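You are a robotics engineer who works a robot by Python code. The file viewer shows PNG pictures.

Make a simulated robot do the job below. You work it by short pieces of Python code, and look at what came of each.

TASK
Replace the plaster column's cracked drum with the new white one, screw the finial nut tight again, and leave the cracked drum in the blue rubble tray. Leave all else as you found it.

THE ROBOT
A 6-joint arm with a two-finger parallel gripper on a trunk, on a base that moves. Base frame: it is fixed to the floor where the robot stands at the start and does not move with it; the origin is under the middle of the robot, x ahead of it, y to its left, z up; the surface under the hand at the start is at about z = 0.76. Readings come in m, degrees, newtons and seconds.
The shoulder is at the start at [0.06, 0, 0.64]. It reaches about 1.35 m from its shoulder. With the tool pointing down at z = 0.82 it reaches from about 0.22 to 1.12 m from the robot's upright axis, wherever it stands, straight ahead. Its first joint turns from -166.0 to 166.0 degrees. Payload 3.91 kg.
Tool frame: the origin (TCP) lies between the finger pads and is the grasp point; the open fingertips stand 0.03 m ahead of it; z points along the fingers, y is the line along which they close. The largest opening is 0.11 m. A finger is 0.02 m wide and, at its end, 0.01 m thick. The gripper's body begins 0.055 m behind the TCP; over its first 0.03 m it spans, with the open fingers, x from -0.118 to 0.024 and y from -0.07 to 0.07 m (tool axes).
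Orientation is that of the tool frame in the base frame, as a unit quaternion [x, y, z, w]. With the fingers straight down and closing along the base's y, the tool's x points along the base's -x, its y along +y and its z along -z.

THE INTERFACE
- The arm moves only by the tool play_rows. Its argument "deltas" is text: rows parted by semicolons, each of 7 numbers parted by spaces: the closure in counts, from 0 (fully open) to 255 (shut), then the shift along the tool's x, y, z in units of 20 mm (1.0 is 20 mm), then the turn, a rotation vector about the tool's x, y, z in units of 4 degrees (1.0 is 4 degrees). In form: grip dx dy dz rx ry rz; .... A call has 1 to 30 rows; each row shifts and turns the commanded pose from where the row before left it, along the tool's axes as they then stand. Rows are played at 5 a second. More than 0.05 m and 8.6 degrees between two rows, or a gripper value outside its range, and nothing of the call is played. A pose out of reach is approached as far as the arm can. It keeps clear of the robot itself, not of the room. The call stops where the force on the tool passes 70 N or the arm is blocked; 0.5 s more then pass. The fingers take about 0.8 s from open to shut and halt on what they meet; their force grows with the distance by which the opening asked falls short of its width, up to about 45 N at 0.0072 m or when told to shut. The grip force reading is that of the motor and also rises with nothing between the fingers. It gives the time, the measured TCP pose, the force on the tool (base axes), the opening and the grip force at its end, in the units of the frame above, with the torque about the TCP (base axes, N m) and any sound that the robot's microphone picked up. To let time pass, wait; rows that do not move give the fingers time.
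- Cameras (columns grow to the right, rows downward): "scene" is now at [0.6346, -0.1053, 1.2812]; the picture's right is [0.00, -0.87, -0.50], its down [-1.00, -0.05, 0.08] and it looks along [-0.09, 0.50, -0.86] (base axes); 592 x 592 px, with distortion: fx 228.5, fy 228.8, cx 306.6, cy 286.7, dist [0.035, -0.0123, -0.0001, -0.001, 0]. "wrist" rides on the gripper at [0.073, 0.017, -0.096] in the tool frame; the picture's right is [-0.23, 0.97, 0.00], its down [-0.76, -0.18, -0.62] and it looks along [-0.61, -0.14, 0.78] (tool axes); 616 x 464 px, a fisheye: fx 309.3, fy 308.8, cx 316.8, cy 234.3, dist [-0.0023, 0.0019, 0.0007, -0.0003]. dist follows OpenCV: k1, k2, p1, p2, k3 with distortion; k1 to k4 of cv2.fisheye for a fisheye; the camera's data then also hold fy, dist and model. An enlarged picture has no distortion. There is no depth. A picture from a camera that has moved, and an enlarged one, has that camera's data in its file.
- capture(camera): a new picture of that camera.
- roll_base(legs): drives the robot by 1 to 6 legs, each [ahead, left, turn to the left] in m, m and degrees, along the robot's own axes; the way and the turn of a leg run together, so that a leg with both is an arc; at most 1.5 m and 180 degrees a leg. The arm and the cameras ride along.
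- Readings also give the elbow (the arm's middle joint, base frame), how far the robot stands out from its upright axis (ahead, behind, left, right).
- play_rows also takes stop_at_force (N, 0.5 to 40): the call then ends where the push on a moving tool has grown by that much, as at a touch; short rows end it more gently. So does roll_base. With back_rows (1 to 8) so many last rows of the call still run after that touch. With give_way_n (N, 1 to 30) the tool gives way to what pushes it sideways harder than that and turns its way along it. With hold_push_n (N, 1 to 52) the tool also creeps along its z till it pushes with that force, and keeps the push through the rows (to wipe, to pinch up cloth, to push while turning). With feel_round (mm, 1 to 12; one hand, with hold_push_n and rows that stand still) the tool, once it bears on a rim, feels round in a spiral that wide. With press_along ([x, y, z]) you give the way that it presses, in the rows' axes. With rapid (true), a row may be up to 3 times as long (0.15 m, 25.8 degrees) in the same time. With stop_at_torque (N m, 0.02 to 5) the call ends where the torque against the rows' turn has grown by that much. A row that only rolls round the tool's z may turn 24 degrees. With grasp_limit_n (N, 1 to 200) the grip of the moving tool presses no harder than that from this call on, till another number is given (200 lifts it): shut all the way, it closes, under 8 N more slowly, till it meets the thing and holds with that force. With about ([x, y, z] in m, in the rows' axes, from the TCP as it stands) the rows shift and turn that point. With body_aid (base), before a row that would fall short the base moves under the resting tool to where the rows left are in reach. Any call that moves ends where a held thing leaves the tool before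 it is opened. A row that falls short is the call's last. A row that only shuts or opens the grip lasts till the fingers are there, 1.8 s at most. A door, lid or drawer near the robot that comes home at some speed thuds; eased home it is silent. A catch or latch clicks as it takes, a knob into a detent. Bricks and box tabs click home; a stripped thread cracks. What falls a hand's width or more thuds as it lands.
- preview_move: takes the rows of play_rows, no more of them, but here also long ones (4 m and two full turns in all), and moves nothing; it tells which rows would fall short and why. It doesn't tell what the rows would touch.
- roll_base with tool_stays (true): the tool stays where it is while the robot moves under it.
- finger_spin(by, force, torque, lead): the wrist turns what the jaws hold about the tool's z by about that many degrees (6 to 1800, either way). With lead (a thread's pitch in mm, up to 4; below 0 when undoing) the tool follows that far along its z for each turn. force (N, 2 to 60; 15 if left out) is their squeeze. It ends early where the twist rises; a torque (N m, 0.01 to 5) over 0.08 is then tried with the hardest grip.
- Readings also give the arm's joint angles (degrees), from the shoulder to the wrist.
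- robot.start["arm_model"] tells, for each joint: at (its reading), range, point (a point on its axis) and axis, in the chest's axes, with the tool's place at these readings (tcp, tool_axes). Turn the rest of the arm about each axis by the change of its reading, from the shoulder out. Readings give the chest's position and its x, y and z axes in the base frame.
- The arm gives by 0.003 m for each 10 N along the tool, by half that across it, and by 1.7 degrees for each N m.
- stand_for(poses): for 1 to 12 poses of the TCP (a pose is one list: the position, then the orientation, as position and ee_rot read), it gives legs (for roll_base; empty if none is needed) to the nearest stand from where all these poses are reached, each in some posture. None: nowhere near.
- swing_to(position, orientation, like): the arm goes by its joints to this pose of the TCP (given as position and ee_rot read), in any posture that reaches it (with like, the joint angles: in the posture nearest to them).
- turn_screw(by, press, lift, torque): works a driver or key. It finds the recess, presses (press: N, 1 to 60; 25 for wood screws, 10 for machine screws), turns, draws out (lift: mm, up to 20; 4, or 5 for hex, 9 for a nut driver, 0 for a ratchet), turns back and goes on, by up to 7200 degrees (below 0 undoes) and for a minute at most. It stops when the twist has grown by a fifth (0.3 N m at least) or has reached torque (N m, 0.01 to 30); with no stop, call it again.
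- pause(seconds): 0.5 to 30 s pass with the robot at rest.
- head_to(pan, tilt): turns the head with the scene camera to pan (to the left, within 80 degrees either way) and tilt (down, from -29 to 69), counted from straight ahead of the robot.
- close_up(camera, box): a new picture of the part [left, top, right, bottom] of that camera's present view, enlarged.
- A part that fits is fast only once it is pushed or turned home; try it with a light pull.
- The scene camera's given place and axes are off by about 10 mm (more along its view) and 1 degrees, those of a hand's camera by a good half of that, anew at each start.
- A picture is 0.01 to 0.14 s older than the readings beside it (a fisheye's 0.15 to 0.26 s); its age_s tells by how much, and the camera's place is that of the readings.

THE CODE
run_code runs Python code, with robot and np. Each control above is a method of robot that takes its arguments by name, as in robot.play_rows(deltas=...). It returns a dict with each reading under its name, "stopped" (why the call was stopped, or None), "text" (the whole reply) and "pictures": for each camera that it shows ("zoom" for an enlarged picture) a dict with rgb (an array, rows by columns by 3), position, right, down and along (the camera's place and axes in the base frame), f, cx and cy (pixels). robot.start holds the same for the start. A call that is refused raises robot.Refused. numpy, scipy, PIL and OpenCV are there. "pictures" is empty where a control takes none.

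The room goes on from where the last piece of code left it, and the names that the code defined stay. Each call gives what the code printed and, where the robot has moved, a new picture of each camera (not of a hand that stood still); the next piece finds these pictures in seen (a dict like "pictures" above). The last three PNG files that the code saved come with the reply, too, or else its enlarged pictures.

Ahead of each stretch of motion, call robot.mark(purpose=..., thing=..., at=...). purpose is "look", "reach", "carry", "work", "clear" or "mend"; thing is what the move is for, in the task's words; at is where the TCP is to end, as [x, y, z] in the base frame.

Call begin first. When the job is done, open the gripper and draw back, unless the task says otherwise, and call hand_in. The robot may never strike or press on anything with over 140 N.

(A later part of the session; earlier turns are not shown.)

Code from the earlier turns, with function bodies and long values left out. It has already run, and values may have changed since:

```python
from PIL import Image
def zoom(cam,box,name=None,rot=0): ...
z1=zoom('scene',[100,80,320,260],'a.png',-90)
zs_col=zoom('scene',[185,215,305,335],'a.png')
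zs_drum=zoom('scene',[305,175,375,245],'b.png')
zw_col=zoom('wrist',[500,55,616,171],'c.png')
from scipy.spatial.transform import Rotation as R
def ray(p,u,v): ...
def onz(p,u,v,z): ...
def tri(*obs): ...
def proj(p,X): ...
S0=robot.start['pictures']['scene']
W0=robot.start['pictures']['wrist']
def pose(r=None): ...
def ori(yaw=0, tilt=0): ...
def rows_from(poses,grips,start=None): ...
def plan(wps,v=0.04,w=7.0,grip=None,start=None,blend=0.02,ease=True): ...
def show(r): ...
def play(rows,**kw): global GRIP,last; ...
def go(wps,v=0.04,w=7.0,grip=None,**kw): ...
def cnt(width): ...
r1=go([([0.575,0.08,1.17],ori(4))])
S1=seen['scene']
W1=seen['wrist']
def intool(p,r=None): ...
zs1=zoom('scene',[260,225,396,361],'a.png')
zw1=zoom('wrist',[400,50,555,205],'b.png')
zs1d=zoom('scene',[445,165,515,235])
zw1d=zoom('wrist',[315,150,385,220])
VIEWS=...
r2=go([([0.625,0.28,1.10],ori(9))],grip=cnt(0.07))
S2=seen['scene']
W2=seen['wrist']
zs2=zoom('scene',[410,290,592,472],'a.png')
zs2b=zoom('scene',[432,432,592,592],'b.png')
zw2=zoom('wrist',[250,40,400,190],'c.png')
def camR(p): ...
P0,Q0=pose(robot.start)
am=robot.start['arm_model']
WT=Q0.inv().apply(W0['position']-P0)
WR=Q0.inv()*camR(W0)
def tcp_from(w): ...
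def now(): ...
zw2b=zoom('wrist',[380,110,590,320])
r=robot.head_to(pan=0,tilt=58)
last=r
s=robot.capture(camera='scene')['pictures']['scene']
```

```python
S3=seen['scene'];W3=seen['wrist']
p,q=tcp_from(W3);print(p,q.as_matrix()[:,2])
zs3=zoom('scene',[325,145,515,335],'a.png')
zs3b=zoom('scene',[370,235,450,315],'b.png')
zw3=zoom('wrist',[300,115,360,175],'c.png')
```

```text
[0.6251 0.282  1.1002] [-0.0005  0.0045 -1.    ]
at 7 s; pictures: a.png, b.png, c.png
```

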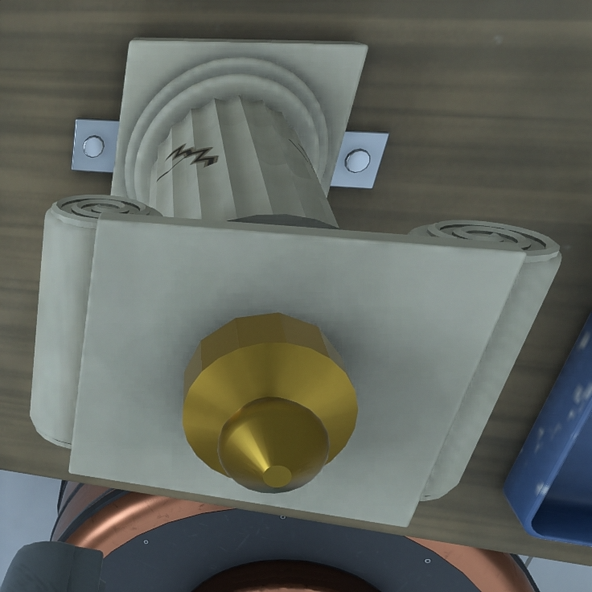

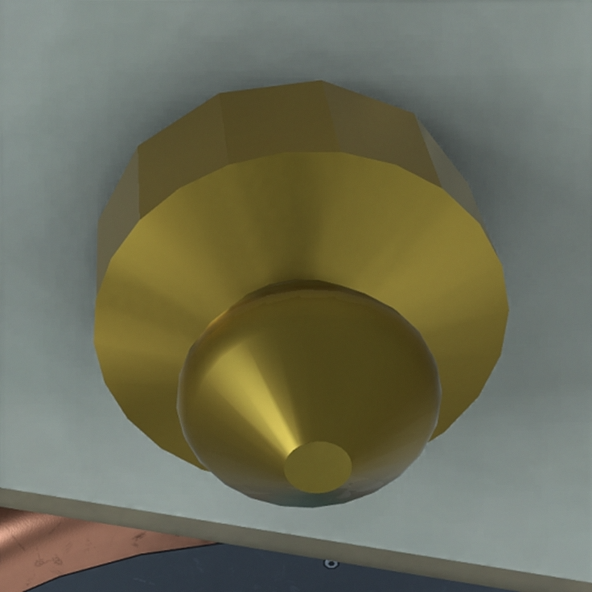

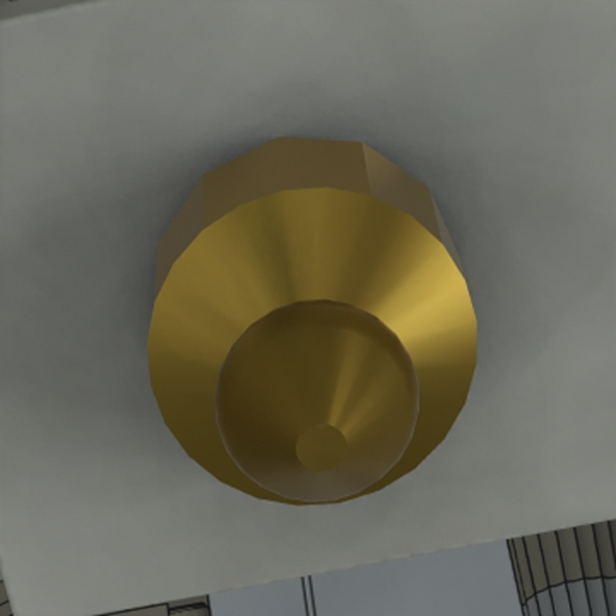

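```python
from scipy.optimize import least_squares
zw1b=VIEWS[-1][2]
OBS=[]
def add(cam,st,p,**pts):
    for k,uv in pts.items(): OBS.append((cam,st,p,k,uv))
add('s',0,zs_col,tip=(35,284),cmm=(180,342),cmp=(72,358),cpm=(160,197),cpp=(52,226),bmm=(530,338),bpm=(511,171),bpp=(383,198),bmp=(404,354),b1=(560,250),t1p=(575,227),t1m=(579,270))
add('w',0,zw_col,cmm=(358,516),cmp=(458,485),bmm=(197,477),bpm=(191,541),bmp=(271,451),b1=(177,511))
add('s',0,zs_drum,drum=(243,245));add('w',0,W0,drum=(469,170))
add('s',0,S0,shTL=(109,183),shBR=(314,220),shBL=(210,249))
add('s',1,zs1,tip=(45,346),cmm=(244,434),cmp=(36,423),cpm=(229,213),cpp=(19,229),bmm=(508,357),bpm=(497,146),bpp=(303,165),b1=(541,247),t1p=(564,220),t1m=(567,272))
add('w',1,zw1,cmm=(270,381),cmp=(477,319),cpm=(259,509),bmm=(68,247),bpm=(78,393),bmp=(227,202),b1=(46,326),b2=(230,268),t1m=(29,311),t1p=(33,347))
add('s',1,zs1d,drum=(304,259));add('w',1,zw1d,drum=(899-592,370))
add('s',1,S1,shTL=(120,146),shBR=(421,218),shBL=(245,247));add('w',1,zw1b,shBL=(503,114))
add('s',2,zs2,cpp=(169,377),bpp=(108,52),bpm=(403,80),bmp=(96,260),b1=(417,189),b2=(72,140),t1p=(453,163),t1m=(446,222))
add('s',2,zs2b,tip=(475,420),cmp=(80,220));add('s',2,S2,shTL=(145,94),shBL=(297,260))
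add('w',2,zw2,tip=(325,517),cmm=(121,345),cmp=(472,264),cpm=(193,597),bmm=(146,122),bmp=(403,56),b1=(152,255),b2=(444,185),t1m=(121,228),t1p=(137,290))
add('w',2,zw2b,shBL=(302,138),shTL=(512,542));add('w',2,W2,drum=(209,196))
add('s',2,zs3,cpp=(100,220),cpm=(524,252),cmm=(408,527),cmp=(69,472),bpp=(130,41),bpm=(367,45),b1=(358,160),b2=(93,146),t1p=(389,134),t1m=(373,188))
add('s',2,zs3b,tip=(318,467));add('w',2,zw3,tip=(321,447));add('s',2,S3,shBL=(200,104),shBR=(542,90))
def BA(OBS,extra=None,verbose=True):
    names=sorted({o[3] for o in OBS});sts=sorted({o[1] for o in OBS})
    X0=[tri(*[(o[2],*o[4]) for o in OBS if o[3]==n])[0] for n in names]
    pre=[]
    for cam,st,p,k,uv in OBS:
        o,d=ray(p,*uv);Rc=camR(p);pre.append((0 if cam=='s' else 6,sts.index(st),names.index(k),o,Rc.as_matrix(),Rc.inv().apply(d),p['f']))
    def res(x):
        C=x[:12];S=x[12:12+6*len(sts)].reshape(-1,6);X=x[12+6*len(sts):].reshape(-1,3)
        CR={c:R.from_rotvec(C[c+3:c+6]).as_matrix() for c in (0,6)};SR=R.from_rotvec(S[:,3:]).as_matrix()
        out=[]
        for c,s,k,o,Rc,dc,f in pre:
            oo=o+Rc@C[c:c+3]+S[s,:3];d=SR[s]@Rc@CR[c]@dc;v=X[k]-oo;L=np.linalg.norm(v)
            out+=list(np.cross(d,v/L)/np.hypot(1.0/f,0.0002/L))
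        out+=list(C[:3]/[.007,.007,.012])+list(C[3:6]/0.015)+list(C[6:9]/[.004,.004,.007])+list(C[9:]/0.009)
        out+=list((S/[.001,.001,.001,.002,.002,.002]).ravel())
        if extra: out+=extra(dict(zip(names,X)),C)
        return np.array(out)
    sol=least_squares(res,np.r_[np.zeros(12+6*len(sts)),np.ravel(X0)],loss='soft_l1',f_scale=2,x_scale=0.01)
    x=sol.x;sd=np.sqrt(np.diag(np.linalg.inv(sol.jac.T@sol.jac)));n0=12+6*len(sts)
    X=dict(zip(names,x[n0:].reshape(-1,3)))
    if verbose:
        print('cost',sol.cost,len(OBS));print('C',x[:12],'\nsd',sd[:12]);print(x[12:n0].reshape(-1,6))
        for n,s in zip(names,sd[n0:].reshape(-1,3)): print(n,X[n],s)
        rr=np.linalg.norm(sol.fun[:3*len(OBS)].reshape(-1,3),axis=1);print([(o[0],o[1],o[3],round(r,1)) for o,r in zip(OBS,rr) if r>2.5])
    return x[:12],X
def extra(X,C):
    o=list((X['tip']-(X['b1']+X['b2'])/2)[:2]/0.0005)
    o+=[(X['b1'][2]-X['b2'][2])/0.0003]
    return o
CAL,X=BA(OBS,extra)
```

```text
cost 35.945915446837844 89
C [-0.0069 -0.0085 -0.0091 -0.0109 -0.0069  0.0008 -0.0016  0.0034 -0.0077
  0.008   0.0079 -0.0137] 
sd [0.0038 0.0026 0.0008 0.0023 0.002  0.0013 0.003  0.0015 0.0032 0.0023
 0.0018 0.0021]
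[[ 0.0001 -0.0002  0.0001  0.0004  0.0002  0.0008]
 [-0.0002  0.0004 -0.0005 -0.0008  0.0005  0.0012]
 [ 0.0001 -0.0001  0.0004  0.0004  0.0002 -0.0022]]
b1 [0.6343 0.2327 0.7614] [0.0031 0.0033 0.0031]
b2 [0.6163 0.3479 0.7614] [0.0032 0.0032 0.0032]
bmm [0.5869 0.2383 0.7821] [0.0031 0.0033 0.0032]
bmp [0.5734 0.3284 0.7825] [0.0031 0.0033 0.0032]
bpm [0.6773 0.2519 0.7807] [0.0032 0.0033 0.0031]
bpp [0.6636 0.3428 0.7803] [0.0032 0.0033 0.0033]
cmm [0.6029 0.2528 1.0015] [0.003  0.0032 0.0024]
cmp [0.5922 0.3197 1.0013] [0.003  0.0032 0.0024]
cpm [0.6579 0.2613 1.0011] [0.003  0.0032 0.0024]
cpp [0.6473 0.3283 1.0011] [0.003  0.0032 0.0025]
drum [0.7704 0.1086 0.8133] [0.0032 0.0034 0.0029]
shBL [0.6882 0.6017 0.7611] [0.0036 0.0045 0.0048]
shBR [0.7514 0.1837 0.7648] [0.0035 0.0036 0.0048]
shTL [0.8382 0.6266 1.0204] [0.0044 0.0052 0.0032]
t1m [0.6241 0.2213 0.7597] [0.0031 0.0033 0.0032]
t1p [0.6471 0.2248 0.7594] [0.0031 0.0033 0.0032]
tip [0.6251 0.2903 1.035 ] [0.003  0.0032 0.0023]
[]
at 7 s; pictures: none, as the robot has not moved
```

```python
zf1=zoom('wrist',[150,175,280,305],'a.png')
zf2=zoom('wrist',[360,145,490,275],'b.png')
zf3=zoom('scene',[270,305,390,425],'c.png')
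for n in 'abc':
    im=np.array(Image.open(n+'.png')).astype(float);Image.fromarray(np.clip(im*1.8,0,255).astype(np.uint8)).save(n+'.png')
```

```text
at 7 s; pictures: a.png, b.png, c.png
```

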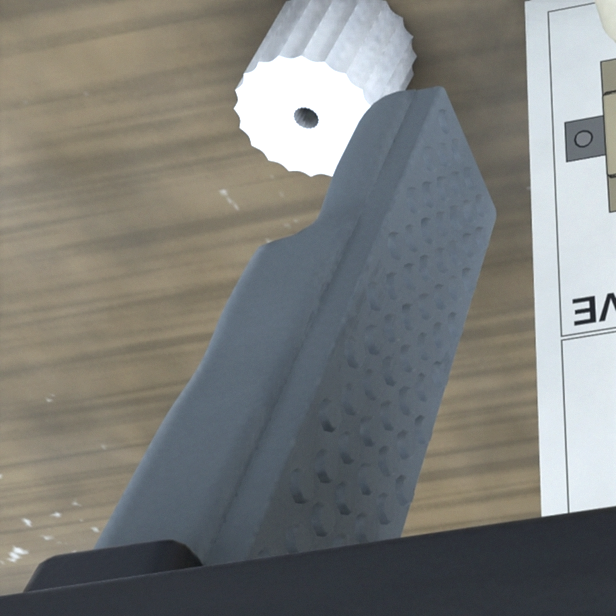

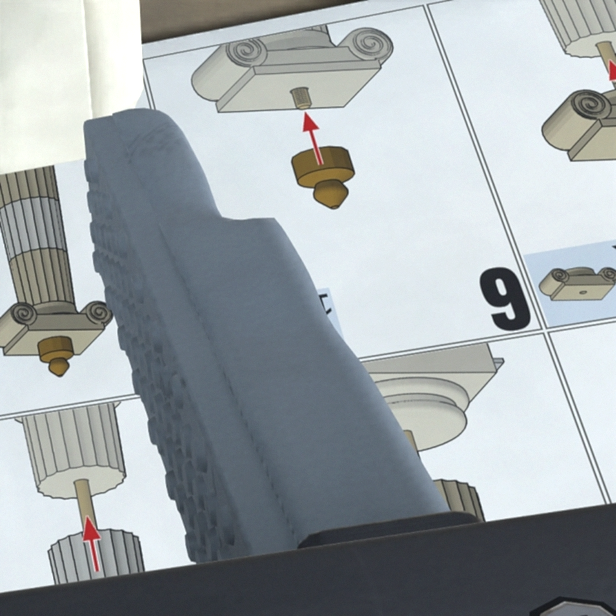

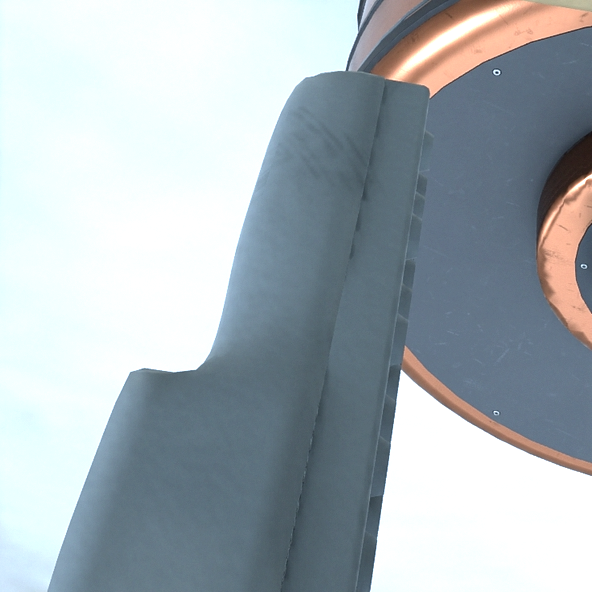

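```python
zsc=[zoom('wrist',[u-25,v-25,u+25,v+25]) for u,v in [(126,326),(185,324),(397,300),(488,283)]]
Image.fromarray(np.clip(np.vstack([np.hstack([zsc[0]['rgb'],zsc[1]['rgb']]),np.hstack([zsc[2]['rgb'],zsc[3]['rgb']])])*2.0,0,255).astype(np.uint8)).save('a.png')
```

```text
at 7 s; pictures: a.png
```

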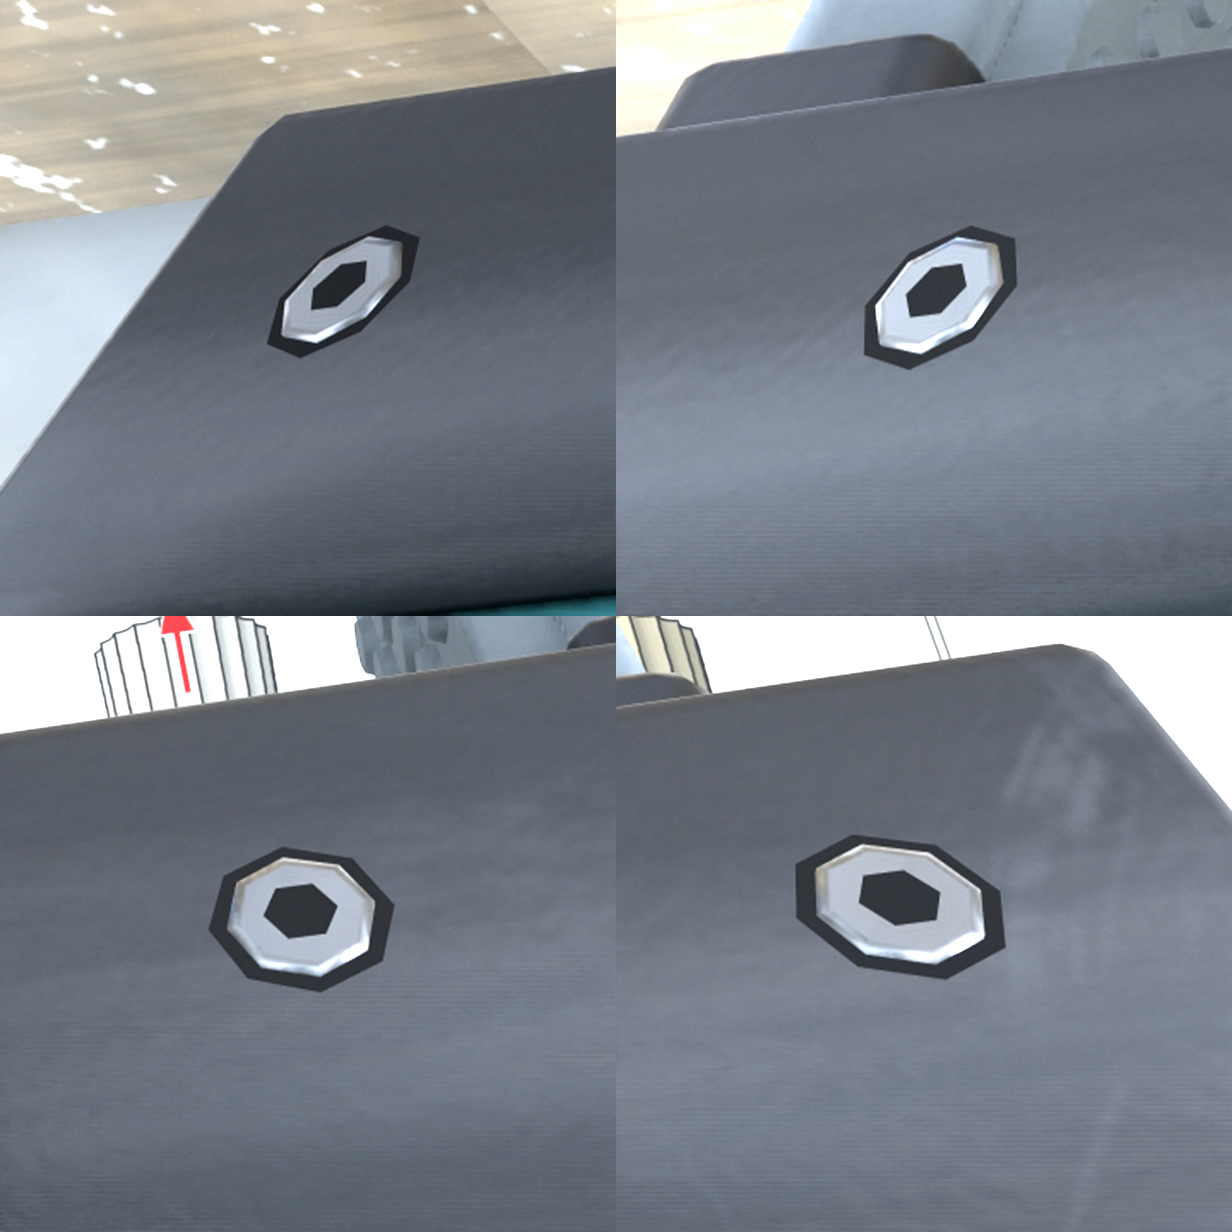

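```python
def fix(p,cam,C=None):
    C=CAL if C is None else C
    c=C[:6] if cam=='s' else C[6:];Rc=camR(p);M=(Rc*R.from_rotvec(c[3:])).as_matrix()
    q=dict(p);q['position']=p['position']+Rc.apply(c[:3]);q['right'],q['down'],q['along']=M.T;return q
T3=tcp_from(W3);T1=tcp_from(W1)
TO=[('w',zf1,(443,87),T3,lambda g:[g[0],-.03475-g[1],g[2]]),('w',zf1,(497,212),T3,lambda g:[-g[0],-.03475-g[1],g[2]]),
('w',zf2,(84,121),T3,lambda g:[g[0],.03475+g[1],g[2]]),('s',zf3,(430,85),T3,lambda g:[-g[0],.03475+g[1],g[2]]),
('w',zw1,(54,463),T1,lambda g:[g[0],.0549+g[1],g[2]]),('w',zw1,(55,543),T1,lambda g:[-g[0],.0549+g[1],g[2]]),
('w',W1,(205,196),T1,lambda g:[g[0],-.0549-g[1],g[2]]),('w',W1,(217,224),T1,lambda g:[-g[0],-.0549-g[1],g[2]]),
('w',zsc[0],(338,286),T3,lambda g:[g[3],-g[5],g[4]]),('w',zsc[1],(936-616,291),T3,lambda g:[g[3],-g[6],g[4]]),
('w',zsc[2],(300,911-616),T3,lambda g:[g[3],g[6],g[4]]),('w',zsc[3],(900-616,900-616),T3,lambda g:[g[3],g[5],g[4]])]
G0=np.array([.009,0,.03,.02,-.06,.055,.035]);GS=np.array([.003,.001,.001,.01,.01,.02,.02])
def BA(OBS,extra=None,verbose=True):
    names=sorted({o[3] for o in OBS});sts=sorted({o[1] for o in OBS})
    X0=[tri(*[(fix(o[2],o[0]),*o[4]) for o in OBS if o[3]==n])[0] for n in names]
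    pre=[];pt=[]
    for cam,st,p,k,uv in OBS:
        o,d=ray(p,*uv);Rc=camR(p);pre.append((0 if cam=='s' else 6,sts.index(st),names.index(k),o,Rc.as_matrix(),Rc.inv().apply(d),p['f']))
    for cam,p,uv,T,fn in TO:
        o,d=ray(p,*uv);Rc=camR(p);pt.append((0 if cam=='s' else 6,T[1].inv().apply(o-T[0]),(T[1].inv()*Rc).as_matrix(),Rc.inv().apply(d),p['f'],fn))
    n0=19+6*len(sts)
    def res(x):
        C=x[:12];g=x[12:19];S=x[19:n0].reshape(-1,6);X=x[n0:].reshape(-1,3)
        CR={c:R.from_rotvec(C[c+3:c+6]).as_matrix() for c in (0,6)};SR=R.from_rotvec(S[:,3:]).as_matrix()
        D=[];V=[];F=[]
        for c,s,k,o,Rc,dc,f in pre:
            D.append(SR[s]@Rc@CR[c]@dc);V.append(X[k]-(o+Rc@C[c:c+3]+S[s,:3]));F.append(f)
        for c,o,Rc,dc,f,fn in pt:
            D.append(Rc@CR[c]@dc);V.append(np.array(fn(g))-(o+Rc@C[c:c+3]));F.append(f)
        D=np.array(D);V=np.array(V);L=np.linalg.norm(V,axis=1)
        out=list((np.cross(D,V/L[:,None])/np.hypot(1.0/np.array(F),0.0002/L)[:,None]).ravel())
        out+=list(C[:3]/[.007,.007,.012])+list(C[3:6]/0.015)+list(C[6:9]/[.004,.004,.007])+list(C[9:]/0.009)+list((g-G0)/GS)
        out+=list((S/[.001,.001,.001,.002,.002,.002]).ravel())
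        if extra: out+=extra(dict(zip(names,X)),C)
        return np.array(out)
    sol=least_squares(res,np.r_[CAL,G0,np.zeros(6*len(sts)),np.ravel(X0)],loss='soft_l1',f_scale=2,x_scale=0.01)
    x=sol.x;sd=np.sqrt(np.diag(np.linalg.inv(sol.jac.T@sol.jac)))
    X=dict(zip(names,x[n0:].reshape(-1,3)))
    if verbose:
        print('cost',sol.cost,len(OBS));print('C',x[:12],'\nsd',sd[:12],'\ng',x[12:19]);print(x[19:n0].reshape(-1,6))
        for n,s in zip(names,sd[n0:].reshape(-1,3)): print(n,X[n],s)
        rr=np.linalg.norm(sol.fun[:3*(len(OBS)+len(TO))].reshape(-1,3),axis=1);print([(o[0],o[1],o[3],round(r,1)) for o,r in zip(OBS,rr) if r>2.5],rr[len(OBS):])
    return x[:12],X
CAL,X=BA(OBS,extra)
print('tip in tool',T3[1].inv().apply(X['tip']-T3[0]))
def FK(J,r=None):
    r=r or last
    p=np.array(am['tcp']);M=np.array(am['tool_axes']).T
    for i in range(6,-1,-1):
        ax=np.array(am['axis'][i])
        if not ax.any(): continue
        Rr=R.from_rotvec(ax/np.linalg.norm(ax)*np.radians(J[i]-am['at'][i]));pt=np.array(am['point'][i])
        p=pt+Rr.apply(p-pt);M=Rr.as_matrix()@M
    A=np.array(r['chest axes']).T
    return np.array(r['chest position'])+A@p,A@M
for r in (robot.start,r1,r2): p,M=FK(r['joint angles'],r);print(p,M[:,2],r['position'])
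```

```text
cost 40.9349919901627 89
C [-0.0104 -0.0084 -0.0088 -0.0093 -0.0068  0.0015  0.0022  0.004  -0.0083
  0.008   0.0069 -0.013 ] 
sd [0.0003 0.0005 0.0005 0.0021 0.0017 0.0012 0.0003 0.0006 0.0006 0.0022
 0.0017 0.0014] 
g [ 0.0094  0.0008  0.0302  0.0231 -0.064   0.0459  0.0252]
[[-0.0002  0.0002 -0.      0.0011  0.0007  0.0012]
 [-0.0002  0.0007 -0.0005 -0.001   0.0006  0.0014]
 [ 0.0003 -0.0009  0.0005  0.0007  0.0001 -0.0018]]
b1 [0.6345 0.2358 0.7643] [0.001 0.001 0.002]
b2 [0.6166 0.3505 0.7643] [0.001  0.0012 0.002 ]
bmm [0.5873 0.2414 0.7848] [0.001  0.0011 0.0022]
bmp [0.5739 0.3311 0.7854] [0.0011 0.0012 0.0021]
bpm [0.6774 0.2548 0.7836] [0.0011 0.0011 0.002 ]
bpp [0.6638 0.3453 0.7835] [0.0011 0.0013 0.0021]
cmm [0.6032 0.2559 1.0036] [0.0008 0.0009 0.0012]
cmp [0.5927 0.3224 1.0035] [0.0008 0.001  0.0013]
cpm [0.6579 0.2643 1.0032] [0.0008 0.0009 0.0012]
cpp [0.6474 0.3308 1.0034] [0.0008 0.0011 0.0013]
drum [0.7702 0.112  0.8156] [0.0011 0.0009 0.0019]
shBL [0.6885 0.6032 0.7639] [0.0016 0.0036 0.0041]
shBR [0.7512 0.1868 0.7674] [0.0018 0.0016 0.0042]
shTL [0.8378 0.6278 1.0225] [0.0028 0.0044 0.0024]
t1m [0.6244 0.2244 0.7626] [0.001 0.001 0.002]
t1p [0.6473 0.2278 0.7623] [0.0011 0.001  0.0021]
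tip [0.6253 0.2932 1.037 ] [0.0008 0.001  0.0011]
[] [0.1571 0.4736 0.1576 0.3548 0.0755 0.7979 0.1982 1.2761 0.4564 0.2978
 0.1537 0.5973]
tip in tool [-0.002   0.0107  0.0632]
[ 0.5309 -0.1597  1.2456] [ 0.0011 -0.002  -1.    ] [0.5344, -0.158, 1.2441]
[0.5702 0.0796 1.1739] [ 0.0005 -0.004  -1.    ] [0.5729, 0.0796, 1.1712]
[0.6225 0.2817 1.1027] [-0.0016  0.004  -1.    ] [0.6261, 0.28, 1.0998]
at 7 s; pictures: none, as the robot has not moved
```

```python
AX=X['tip'][:2].copy()
for uv in [(137,149),(219,94),(321,80),(414,110)]:
    v=onz(fix(zs3b,'s'),*uv,1.003)[:2]-AX-[-0.0003,0.0009];print(np.linalg.norm(v),np.degrees(np.arctan2(v[1],v[0])))
for uv in [(280,137),(364,142),(431,190)]:
    v=onz(fix(zw3,'w'),*uv,1.003)[:2]-AX-[-0.0003,0.0009];print(np.linalg.norm(v),np.degrees(np.arctan2(v[1],v[0])))
def go(wps,v=0.04,w=7.0,grip=None,start=None,**kw):
    rows,g=plan(wps,v,w,grip,start=start or now());r=play(rows,**kw);p,q=now();y=q.apply([0,1,0]);print('  cam-tcp',p,q.apply([0,0,1]),'yaw %.2f'%np.degrees(np.arctan2(-y[0],y[1])));return r
robot.mark(purpose='reach',thing='finial nut',at=[0.625,0.2935,1.0365])
r=go([([0.625,0.292,1.07],ori(9)),([0.625,0.2935,1.0365],ori(9))],v=0.015,grip=cnt(0.048))
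```

```text
0.013612331745646022 70.44147020234315
0.01360941568798284 38.97838750562069
0.01372261124458444 8.277064112140094
0.014038034850054006 -21.539288725534618
0.013599884350415965 -171.5181050441795
0.013689675703291802 157.60662110060613
0.013764969402804996 126.77413697616095
t 8.3 pos [0.6248 0.2931 1.037 ] z [-0.0021  0.0018 -1.    ] yaw 8.9 F [-0.4, 0.0, -0.6] T [-0.01, 0.0, 0.02] w 0.0471 gf 0.2 J [-27.4, 3.6, 0.0, 89.5, 0.1, 86.8, 18.5] stopped None
  cam-tcp [0.6259 0.2931 1.0382] [-0.0004  0.0017 -1.    ] yaw 8.93
at 8 s; pictures: scene, wrist
```

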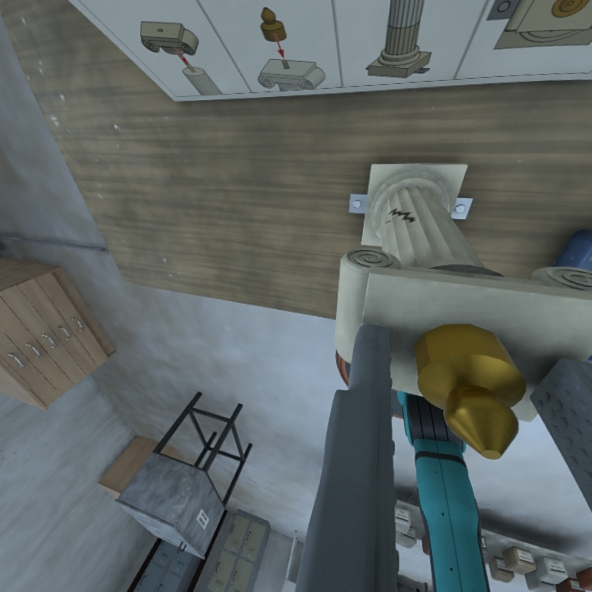

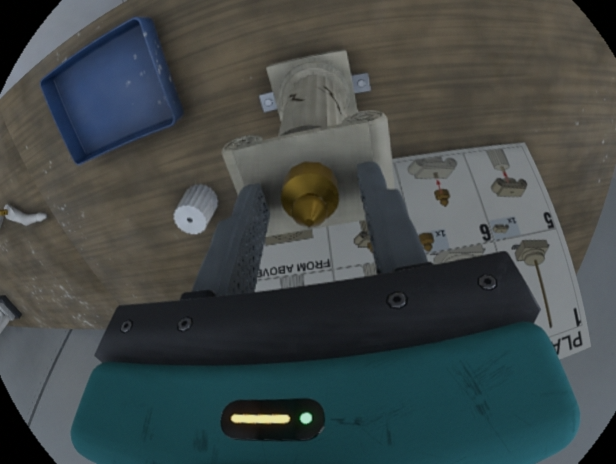

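```python
def pair(Xw,size=50,name='a.png',gain=1.5,ss=None):
    out=[]
    for cam,c,sz in (('scene','s',ss or size),('wrist','w',size)):
        p=robot.capture(camera=cam)['pictures'][cam];u,v=proj(fix(p,c),Xw);H,W=p['rgb'].shape[:2]
        u=int(np.clip(u,sz/2,W-sz/2));v=int(np.clip(v,sz/2,H-sz/2))
        out.append(zoom(cam,[u-sz//2,v-sz//2,u+sz//2,v+sz//2]))
    for z,n in zip(out,'ab'): Image.fromarray(np.clip(z['rgb']*gain,0,255).astype(np.uint8)).save(n+'.png')
    print('expected',proj(fix(out[0],'s'),Xw),proj(fix(out[1],'w'),Xw))
    return out
S4=seen['scene'];W4=seen['wrist']
zs4,zw4=pair(X['tip'],60,ss=90)
```

```text
expected [295.8957 295.7437] [313.2684 314.1343]
at 8 s; pictures: a.png, b.png
```

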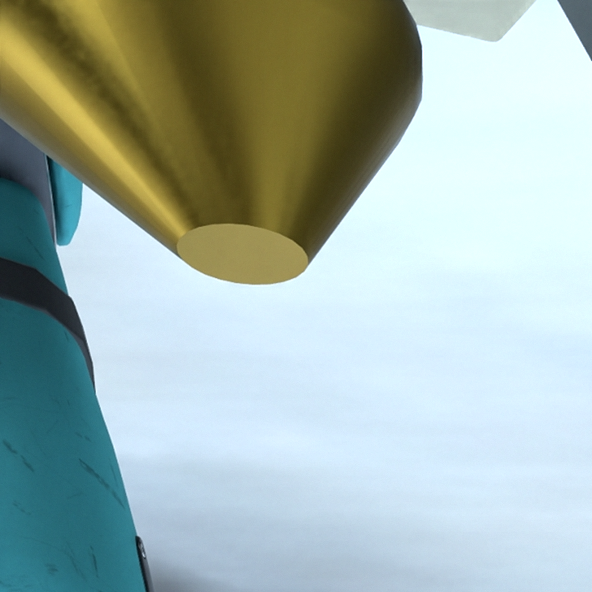

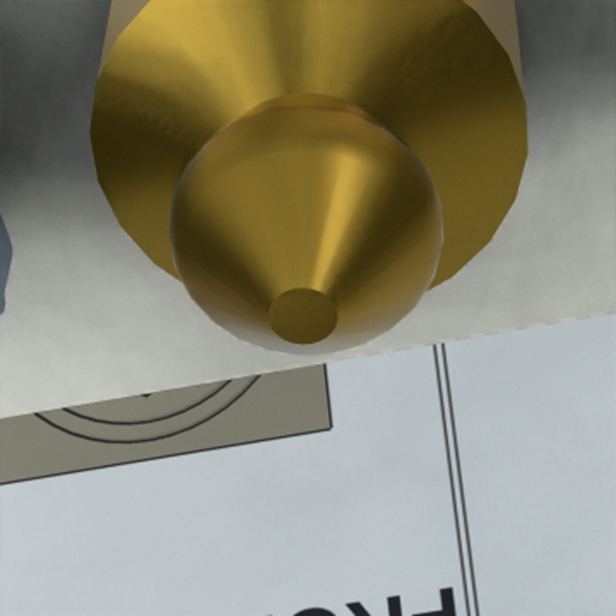

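```python
def st(zs,a,zw,b):
    x,e=tri((fix(zs,'s'),*a),(fix(zw,'w'),*b));T=tcp_from(zw);t=T[1].inv().apply(x-T[0]);print('world',x,'tool',t,e);return x,t
st(zs4,(243,254),zw4,(303,316))
add('s',4,zs4,tip=(243,254),cmm=(497,42));add('w',4,zw4,tip=(303,316))
add('s',4,S4,b2=(357,204),shBL=(176,101));add('w',4,W4,b1=(269,102),b2=(361,83),drum=(190,220),shBL=(527,143))
CAL,X=BA(OBS,extra)
st(zs4,(243,254),zw4,(303,316))
```

```text
world [0.6253 0.2934 1.0362] tool [0.0006 0.0005 0.0019] [0.001, 0.001]
cost 52.93024099606927 98
C [-0.0101 -0.0084 -0.0091 -0.0088 -0.007   0.0007  0.0023  0.0037 -0.0077
  0.007   0.0069 -0.0132] 
sd [0.0003 0.0005 0.0005 0.0021 0.0017 0.0012 0.0003 0.0006 0.0006 0.0022
 0.0016 0.0014] 
g [ 0.0094  0.0006  0.0303  0.0229 -0.0633  0.0459  0.0252]
[[-0.0002  0.0003 -0.0004  0.0013  0.0007  0.001 ]
 [-0.0002  0.0008 -0.0007 -0.0008  0.0007  0.0012]
 [ 0.0003 -0.0008  0.0004  0.0004  0.0001 -0.0033]
 [ 0.0001 -0.0003  0.0006  0.0004  0.0009  0.004 ]]
b1 [0.6348 0.2357 0.7642] [0.0009 0.0008 0.0017]
b2 [0.617  0.3502 0.7642] [0.0009 0.001  0.0017]
bmm [0.5877 0.2414 0.7847] [0.0009 0.0009 0.0019]
bmp [0.5743 0.3309 0.7854] [0.0009 0.001  0.0018]
bpm [0.6777 0.2547 0.7836] [0.0009 0.0009 0.0017]
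bpp [0.6641 0.3452 0.7836] [0.001  0.001  0.0019]
cmm [0.6033 0.2558 1.0034] [0.0006 0.0007 0.001 ]
cmp [0.5928 0.3222 1.0034] [0.0007 0.0008 0.0011]
cpm [0.658  0.2642 1.003 ] [0.0007 0.0007 0.0011]
cpp [0.6476 0.3306 1.0034] [0.0007 0.0008 0.0011]
drum [0.7706 0.112  0.8151] [0.001  0.0008 0.0016]
shBL [0.6885 0.6023 0.7645] [0.0014 0.0031 0.0037]
shBR [0.7514 0.1867 0.7676] [0.0017 0.0015 0.0041]
shTL [0.8377 0.6265 1.0225] [0.0027 0.0042 0.0023]
t1m [0.6247 0.2244 0.7626] [0.0009 0.0008 0.0018]
t1p [0.6476 0.2277 0.7623] [0.0009 0.0008 0.0018]
tip [0.6254 0.2931 1.0368] [0.0006 0.0007 0.001 ]
[('w', 0, 'cmm', np.float64(2.6))] [0.1904 0.3669 0.3705 1.2133 0.2306 1.0203 0.1397 1.2132 0.3902 0.2641
 0.1314 0.5229]
world [0.6253 0.2933 1.0361] tool [0.0006 0.0003 0.002 ] [0.0007, 0.0007]
at 8 s; pictures: none, as the robot has not moved
```

```python
p,q=now()
r=go([(p+q.apply([0.0006,0.0003,0.0028]),ori(-7))],grip=cnt(0.036),w=8.5)
robot.mark(purpose='work',thing='finial nut',at=[0.6253,0.2933,1.045])
r=robot.finger_spin(by=-1800,force=25,torque=1.5,lead=-1.5);last=r;print(r['text']);print(now()[0])
```

```text
t 9.4 pos [0.6251 0.2932 1.0348] z [-0.004   0.0002 -1.    ] yaw -7.1 F [0.3, -0.3, 0.6] T [0.0, -0.02, -0.05] w 0.0352 gf 0.1 J [-27.5, 3.6, 0.0, 89.8, 0.1, 86.6, 34.6] stopped None
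  cam-tcp [0.6251 0.2936 1.0352] [ 0.0006  0.0001 -1.    ] yaw -7.01
t: 72.3
position: [0.625, 0.2928, 1.0395]
ee_rot: [0.998, -0.06, 0.006, -0.005]
force: [-0.8, -0.5, -0.7]
mean force: [0.25, -0.51, 0.6]
wrist_torque: [0.0, 0.0, -0.03]
grip_width: 0.0422
grip_force: 0.2
joint angles: [-27.4, 3.3, 0.0, 89.7, 0.1, 86.0, -145.7]
elbow: [0.1318, 0.0392, 1.2296]
robot x, y, heading: [-0.0004, 0.0006, 0.2]
stands out: [0.722, 0.305, 0.35, 0.305]
chest position: [0.0615, 0.0002, 0.6397]
chest axes: [[1.0, 0.0, -0.003], [0.0, 1.0, -0.0011], [0.003, 0.0011, 1.0]]
head pan, tilt: [15.6, 30.9]
fingers rolled: -1260.0
strokes: 8
[0.6242 0.293  1.0411]
at 72 s; pictures: scene, wrist
```

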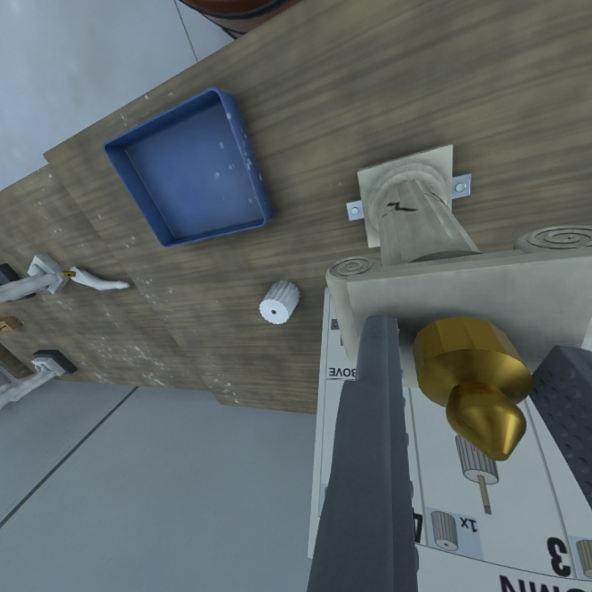

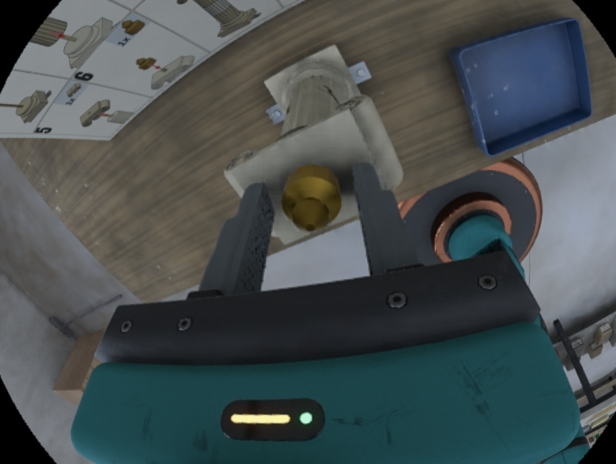

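```python
S5=seen['scene'];W5=seen['wrist']
p,q=now();print(p,q.apply([0,0,1]))
zs5,zw5=pair(X['tip']+[0,0,0.005],60,ss=90)
zw5b=zoom('wrist',[215,35,425,245],'c.png')
zs5b=zoom('scene',[335,130,485,280])
```

```text
[0.6242 0.293  1.0411] [ 0.0085  0.0084 -0.9999]
expected [296.6245 294.3436] [308.4066 313.9255]
at 72 s; pictures: a.png, b.png, c.png
```

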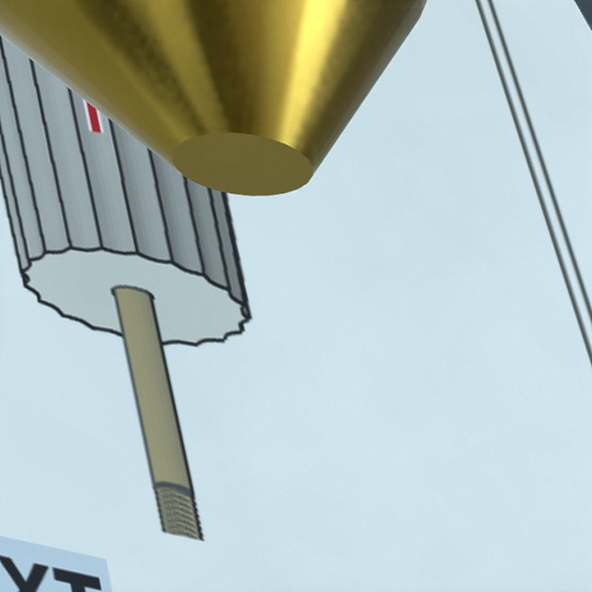

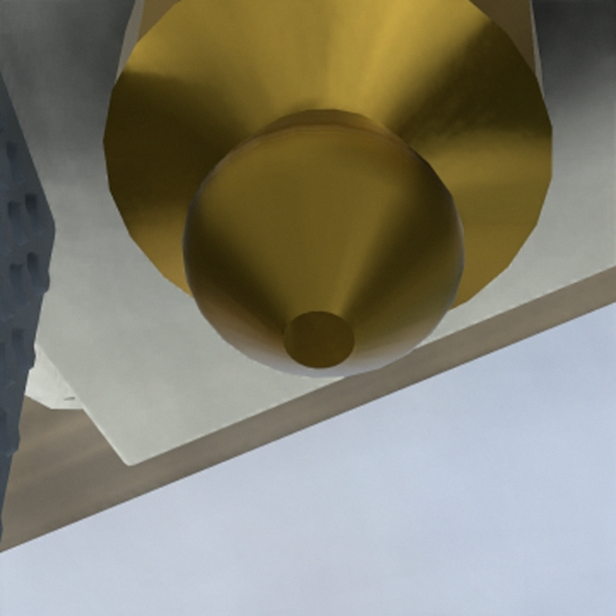

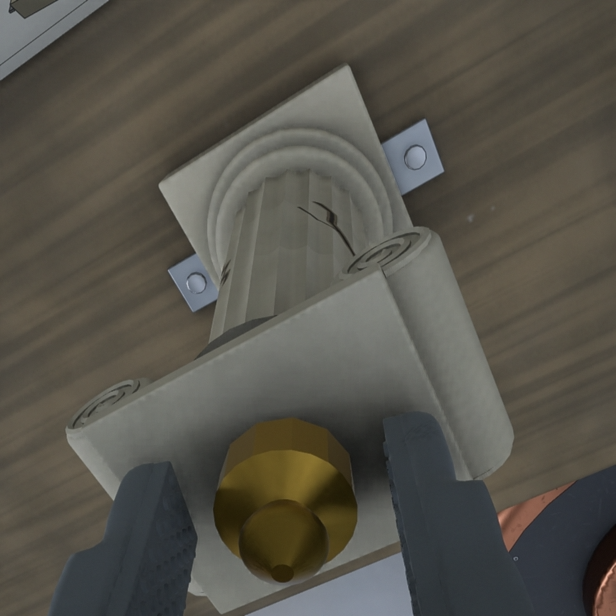

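```python
st(zs5,(244,164),zw5,(320,340))
add('w',5,zw5b,b1=(415,157),b2=(196,283),bpm=(349,66),bpp=(159,186),t1p=(426,119),t1m=(444,172))
add('s',5,S5,b1=(355,210),b2=(459,187),drum=(274,312));add('s',5,zs5,tip5=(244,164));add('w',5,zw5,tip5=(320,340))
add('w',5,W5,shBL=(110,140))
CAL,X=BA(OBS,extra)
st(zs5,(244,164),zw5,(320,340));st(zs4,(243,254),zw4,(303,316))
print(onz(fix(zw5b,'w'),382,271,1.0034),onz(fix(zw5b,'w'),222,614,1.0034))
```

```text
world [0.6224 0.2926 1.0396] tool [-0.0017  0.0005  0.0015] [0.001, 0.001]
cost 70.11691277754954 110
C [-0.0097 -0.0085 -0.0091 -0.0106 -0.007   0.0006  0.0023  0.0037 -0.0071
  0.0083  0.0068 -0.0137] 
sd [0.0003 0.0005 0.0005 0.0018 0.0015 0.0012 0.0003 0.0005 0.0006 0.0018
 0.0014 0.0013] 
g [ 0.0094  0.0004  0.0304  0.0226 -0.0628  0.0459  0.0252]
[[-0.0001  0.0003 -0.0005  0.0012  0.0005  0.0005]
 [-0.0004  0.0008 -0.0009 -0.001   0.0005  0.0007]
 [-0.0001 -0.001   0.0001  0.0002 -0.0002 -0.005 ]
 [-0.0002 -0.0005  0.0004  0.0001  0.0007  0.0024]
 [ 0.0009  0.0003  0.0008 -0.0018 -0.003   0.0052]]
b1 [0.6342 0.2352 0.764 ] [0.0007 0.0007 0.0016]
b2 [0.6164 0.3497 0.764 ] [0.0007 0.0008 0.0016]
bmm [0.5871 0.2409 0.7845] [0.0007 0.0007 0.0018]
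bmp [0.5738 0.3303 0.7854] [0.0008 0.0008 0.0018]
bpm [0.677  0.2541 0.7836] [0.0007 0.0007 0.0016]
bpp [0.6634 0.3446 0.7835] [0.0008 0.0008 0.0018]
cmm [0.6029 0.2553 1.0032] [0.0006 0.0006 0.001 ]
cmp [0.5925 0.3217 1.0032] [0.0006 0.0007 0.001 ]
cpm [0.6576 0.2637 1.0027] [0.0006 0.0006 0.001 ]
cpp [0.6473 0.3301 1.0031] [0.0006 0.0007 0.0011]
drum [0.77   0.1117 0.8147] [0.0008 0.0007 0.0015]
shBL [0.688  0.6008 0.7648] [0.0012 0.0028 0.0034]
shBR [0.7506 0.1862 0.7677] [0.0016 0.0014 0.004 ]
shTL [0.8369 0.6246 1.0222] [0.0027 0.0041 0.0023]
t1m [0.6241 0.2238 0.7625] [0.0007 0.0007 0.0017]
t1p [0.6469 0.2272 0.7623] [0.0007 0.0007 0.0017]
tip [0.625  0.2926 1.0365] [0.0006 0.0006 0.0009]
tip5 [0.6234 0.293  1.0402] [0.0009 0.0008 0.0011]
[('w', 0, 'cmm', np.float64(2.8)), ('s', 5, 'b1', np.float64(2.8)), ('s', 5, 'b2', np.float64(2.9))] [0.285  0.2887 0.7613 2.097  0.3962 1.1975 0.1278 1.1468 0.321  0.2265
 0.1136 0.4466]
world [0.6224 0.2928 1.0395] tool [-0.0018  0.0004  0.0016] [0.0008, 0.0008]
world [0.6253 0.2931 1.0361] tool [0.0005 0.0001 0.0021] [0.0005, 0.0005]
[0.6557 0.2634 1.0034] [0.5903 0.3224 1.0034]
at 72 s; pictures: none, as the robot has not moved
```

```python
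r=robot.finger_spin(by=-1260,force=15,lead=-1.0);last=r;print(r['text']);print(now()[0])
```

```text
t: 95.9
position: [0.6248, 0.2913, 1.0466]
ee_rot: [0.998, -0.059, 0.006, -0.003]
force: [-0.2, -0.7, -0.8]
wrist_torque: [0.02, 0.07, 0.03]
grip_width: 0.0274
grip_force: 13.6
joint angles: [-27.3, 3.3, 0.0, 89.0, 0.0, 86.8, -145.8]
elbow: [0.1318, 0.0392, 1.2296]
robot x, y, heading: [-0.0004, 0.0006, 0.2]
stands out: [0.722, 0.305, 0.35, 0.305]
chest position: [0.0616, 0.0002, 0.6397]
chest axes: [[1.0, -0.0001, -0.0031], [0.0, 1.0, -0.0011], [0.0031, 0.0011, 1.0]]
head pan, tilt: [15.6, 30.9]
fingers rolled: -360.0
strokes: 3
stopped: it has come off its thread and is still held
[0.6231 0.2912 1.0471]
at 96 s; pictures: scene, wrist
```

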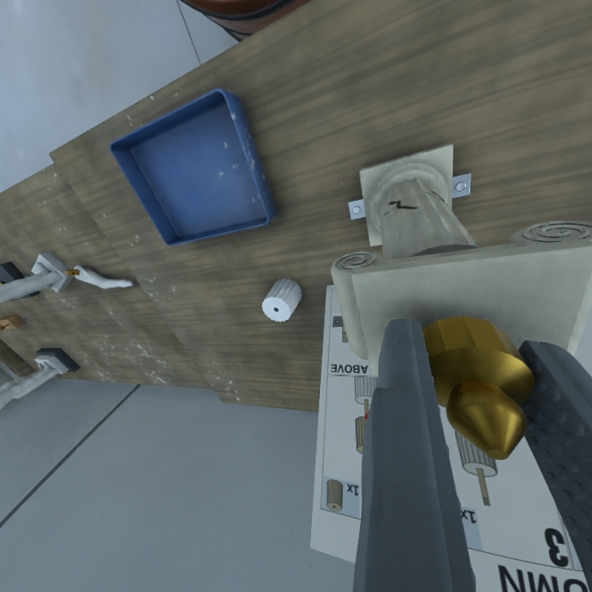

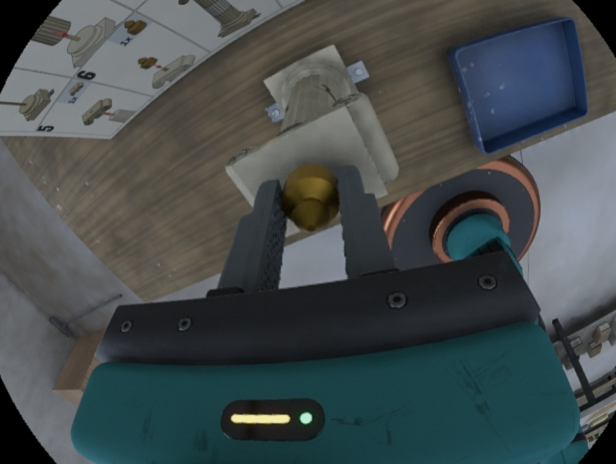

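```python
NUT=np.array([0.505,0.57]);CAP=np.array([0.505,0.48]);DR=np.array([0.505,0.385])
robot.mark(purpose='carry',thing='finial nut',at=[*NUT,0.796])
p,q=now();GRIP=255
r=go([(p+[0,0,0.025],q),([0.56,0.42,1.05],ori(150)),([*NUT,0.87],ori(103)),([*NUT,0.808],ori(99))],grip=255,grasp_limit_n=20)
```

```text
t 99.7 pos [0.5077 0.5689 0.807 ] z [ 0.  0. -1.] yaw 98.8 F [0.7, 0.0, -0.2] T [0.0, 0.02, -0.01] w 0.0272 gf 17.1 J [-51.8, 15.4, 0.0, 98.9, 0.0, 65.4, -46.9] stopped None
  cam-tcp [0.5079 0.5698 0.8086] [-0.0019  0.0038 -1.    ] yaw 98.84
at 100 s; pictures: scene, wrist
```

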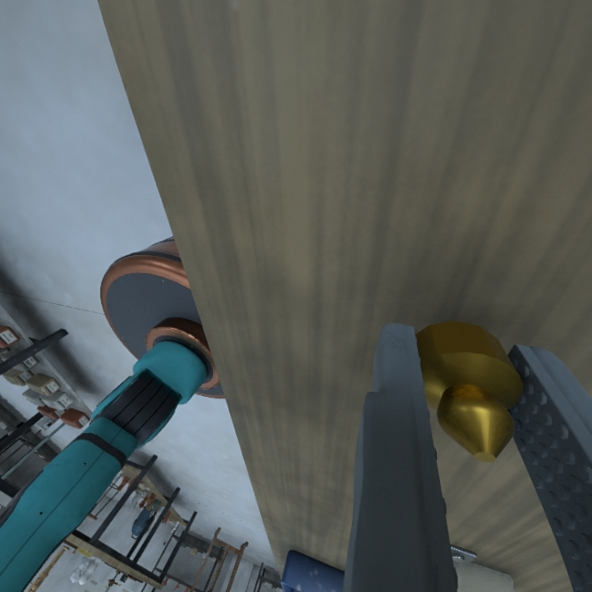

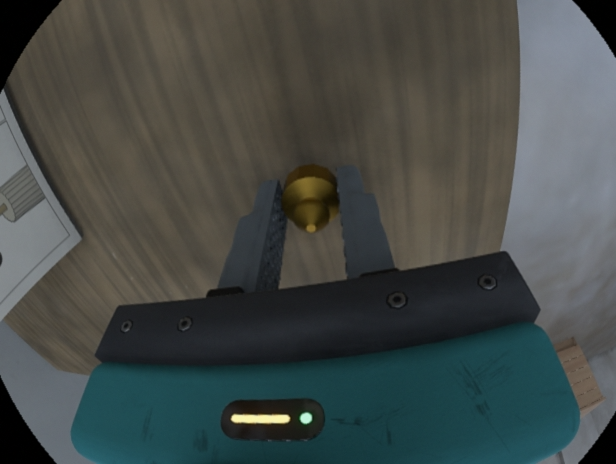

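```python
def touch(dist,step=0.002,F=3,**kw):
    p,q=now();n=int(round(dist/step));d=q.inv().apply([0,0,-step])/0.02
    r=play('; '.join(['%d %.4f %.4f %.4f 0 0 0'%(GRIP,*d)]*n),stop_at_force=F,**kw);print('  cam-tcp',now()[0]);return r
r=touch(0.018)
```

```text
t 102.2 pos [0.5088 0.5705 0.7911] z [ 0.  0. -1.] yaw 98.8 F [-1.2, -0.5, -0.7] T [0.03, 0.0, -0.01] w 0.0272 gf 17.5 J [-51.9, 16.1, 0.0, 99.8, 0.0, 63.9, -46.8] stopped stopped in row 9: the force on the tool changed by as much as was asked; the commanded pose now lies on the row's line, as far along as the tool got
  cam-tcp [0.5085 0.5698 0.7921]
at 102 s; pictures: scene, wrist
```

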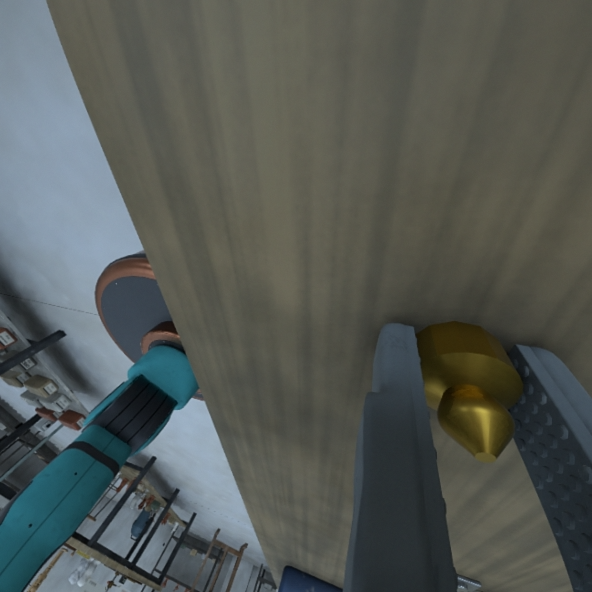

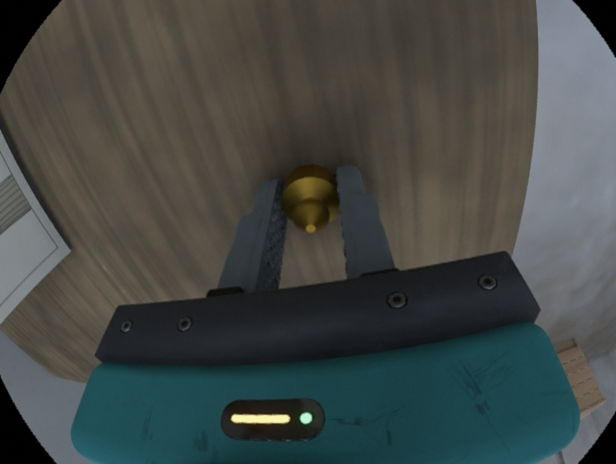

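```python
NUTP=now()
def grip(g,**kw): return play('%d 0 0 0 0 0 0'%g,**kw)
robot.mark(purpose='clear',thing='finial nut',at=list(NUTP[0]+[0,0,0.05]))
grip(cnt(0.045))
robot.mark(purpose='reach',thing='capital',at=[0.625,0.2926,1.015])
p,q=now()
r=go([(p+[0,0,0.06],q),([0.56,0.43,1.05],ori(98.8)),([0.625,0.2926,1.07],ori(98.8)),([0.625,0.2926,1.055],ori(98.8))],grip=cnt(0.085))
```

```text
t 103.0 pos [0.5093 0.5707 0.7911] z [-0.0013 -0.0015 -1.    ] yaw 98.8 F [0.6, 0.0, -0.8] T [0.01, 0.0, 0.0] w 0.0453 gf 0.0 J [-51.9, 16.1, 0.0, 99.7, 0.0, 64.0, -46.9] stopped None
t 106.1 pos [0.6247 0.2935 1.0539] z [ 0.0033 -0.0054 -1.    ] yaw 98.8 F [-0.4, 0.3, 0.1] T [0.0, -0.02, 0.0] w 0.0852 gf 0.1 J [-27.6, 3.7, 0.0, 87.7, -0.3, 88.4, -71.2] stopped None
  cam-tcp [0.6251 0.295  1.0554] [ 0.003  -0.0012 -1.    ] yaw 98.97
at 106 s; pictures: scene, wrist
```

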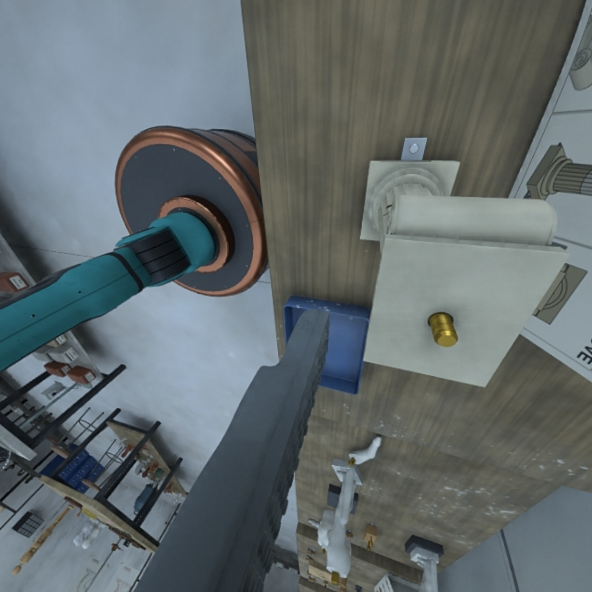

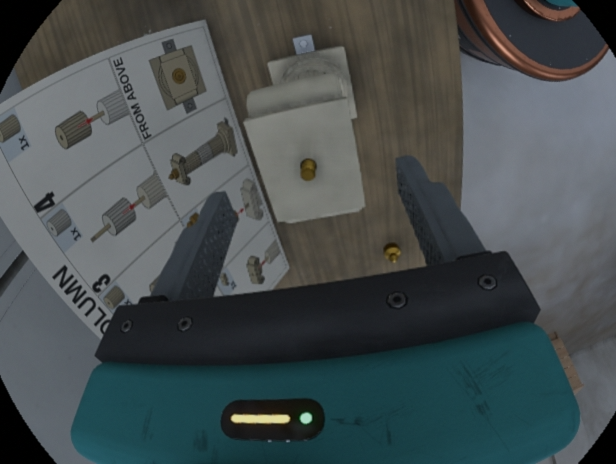

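```python
S6=seen['scene'];W6=seen['wrist']
zs6,zw6=pair([0.625,0.2926,1.007],50,ss=60)
zw6b=zoom('wrist',[210,25,420,235],'c.png')
```

```text
expected [302.4257 300.5084] [310.8596 319.855 ]
at 106 s; pictures: a.png, b.png, c.png
```

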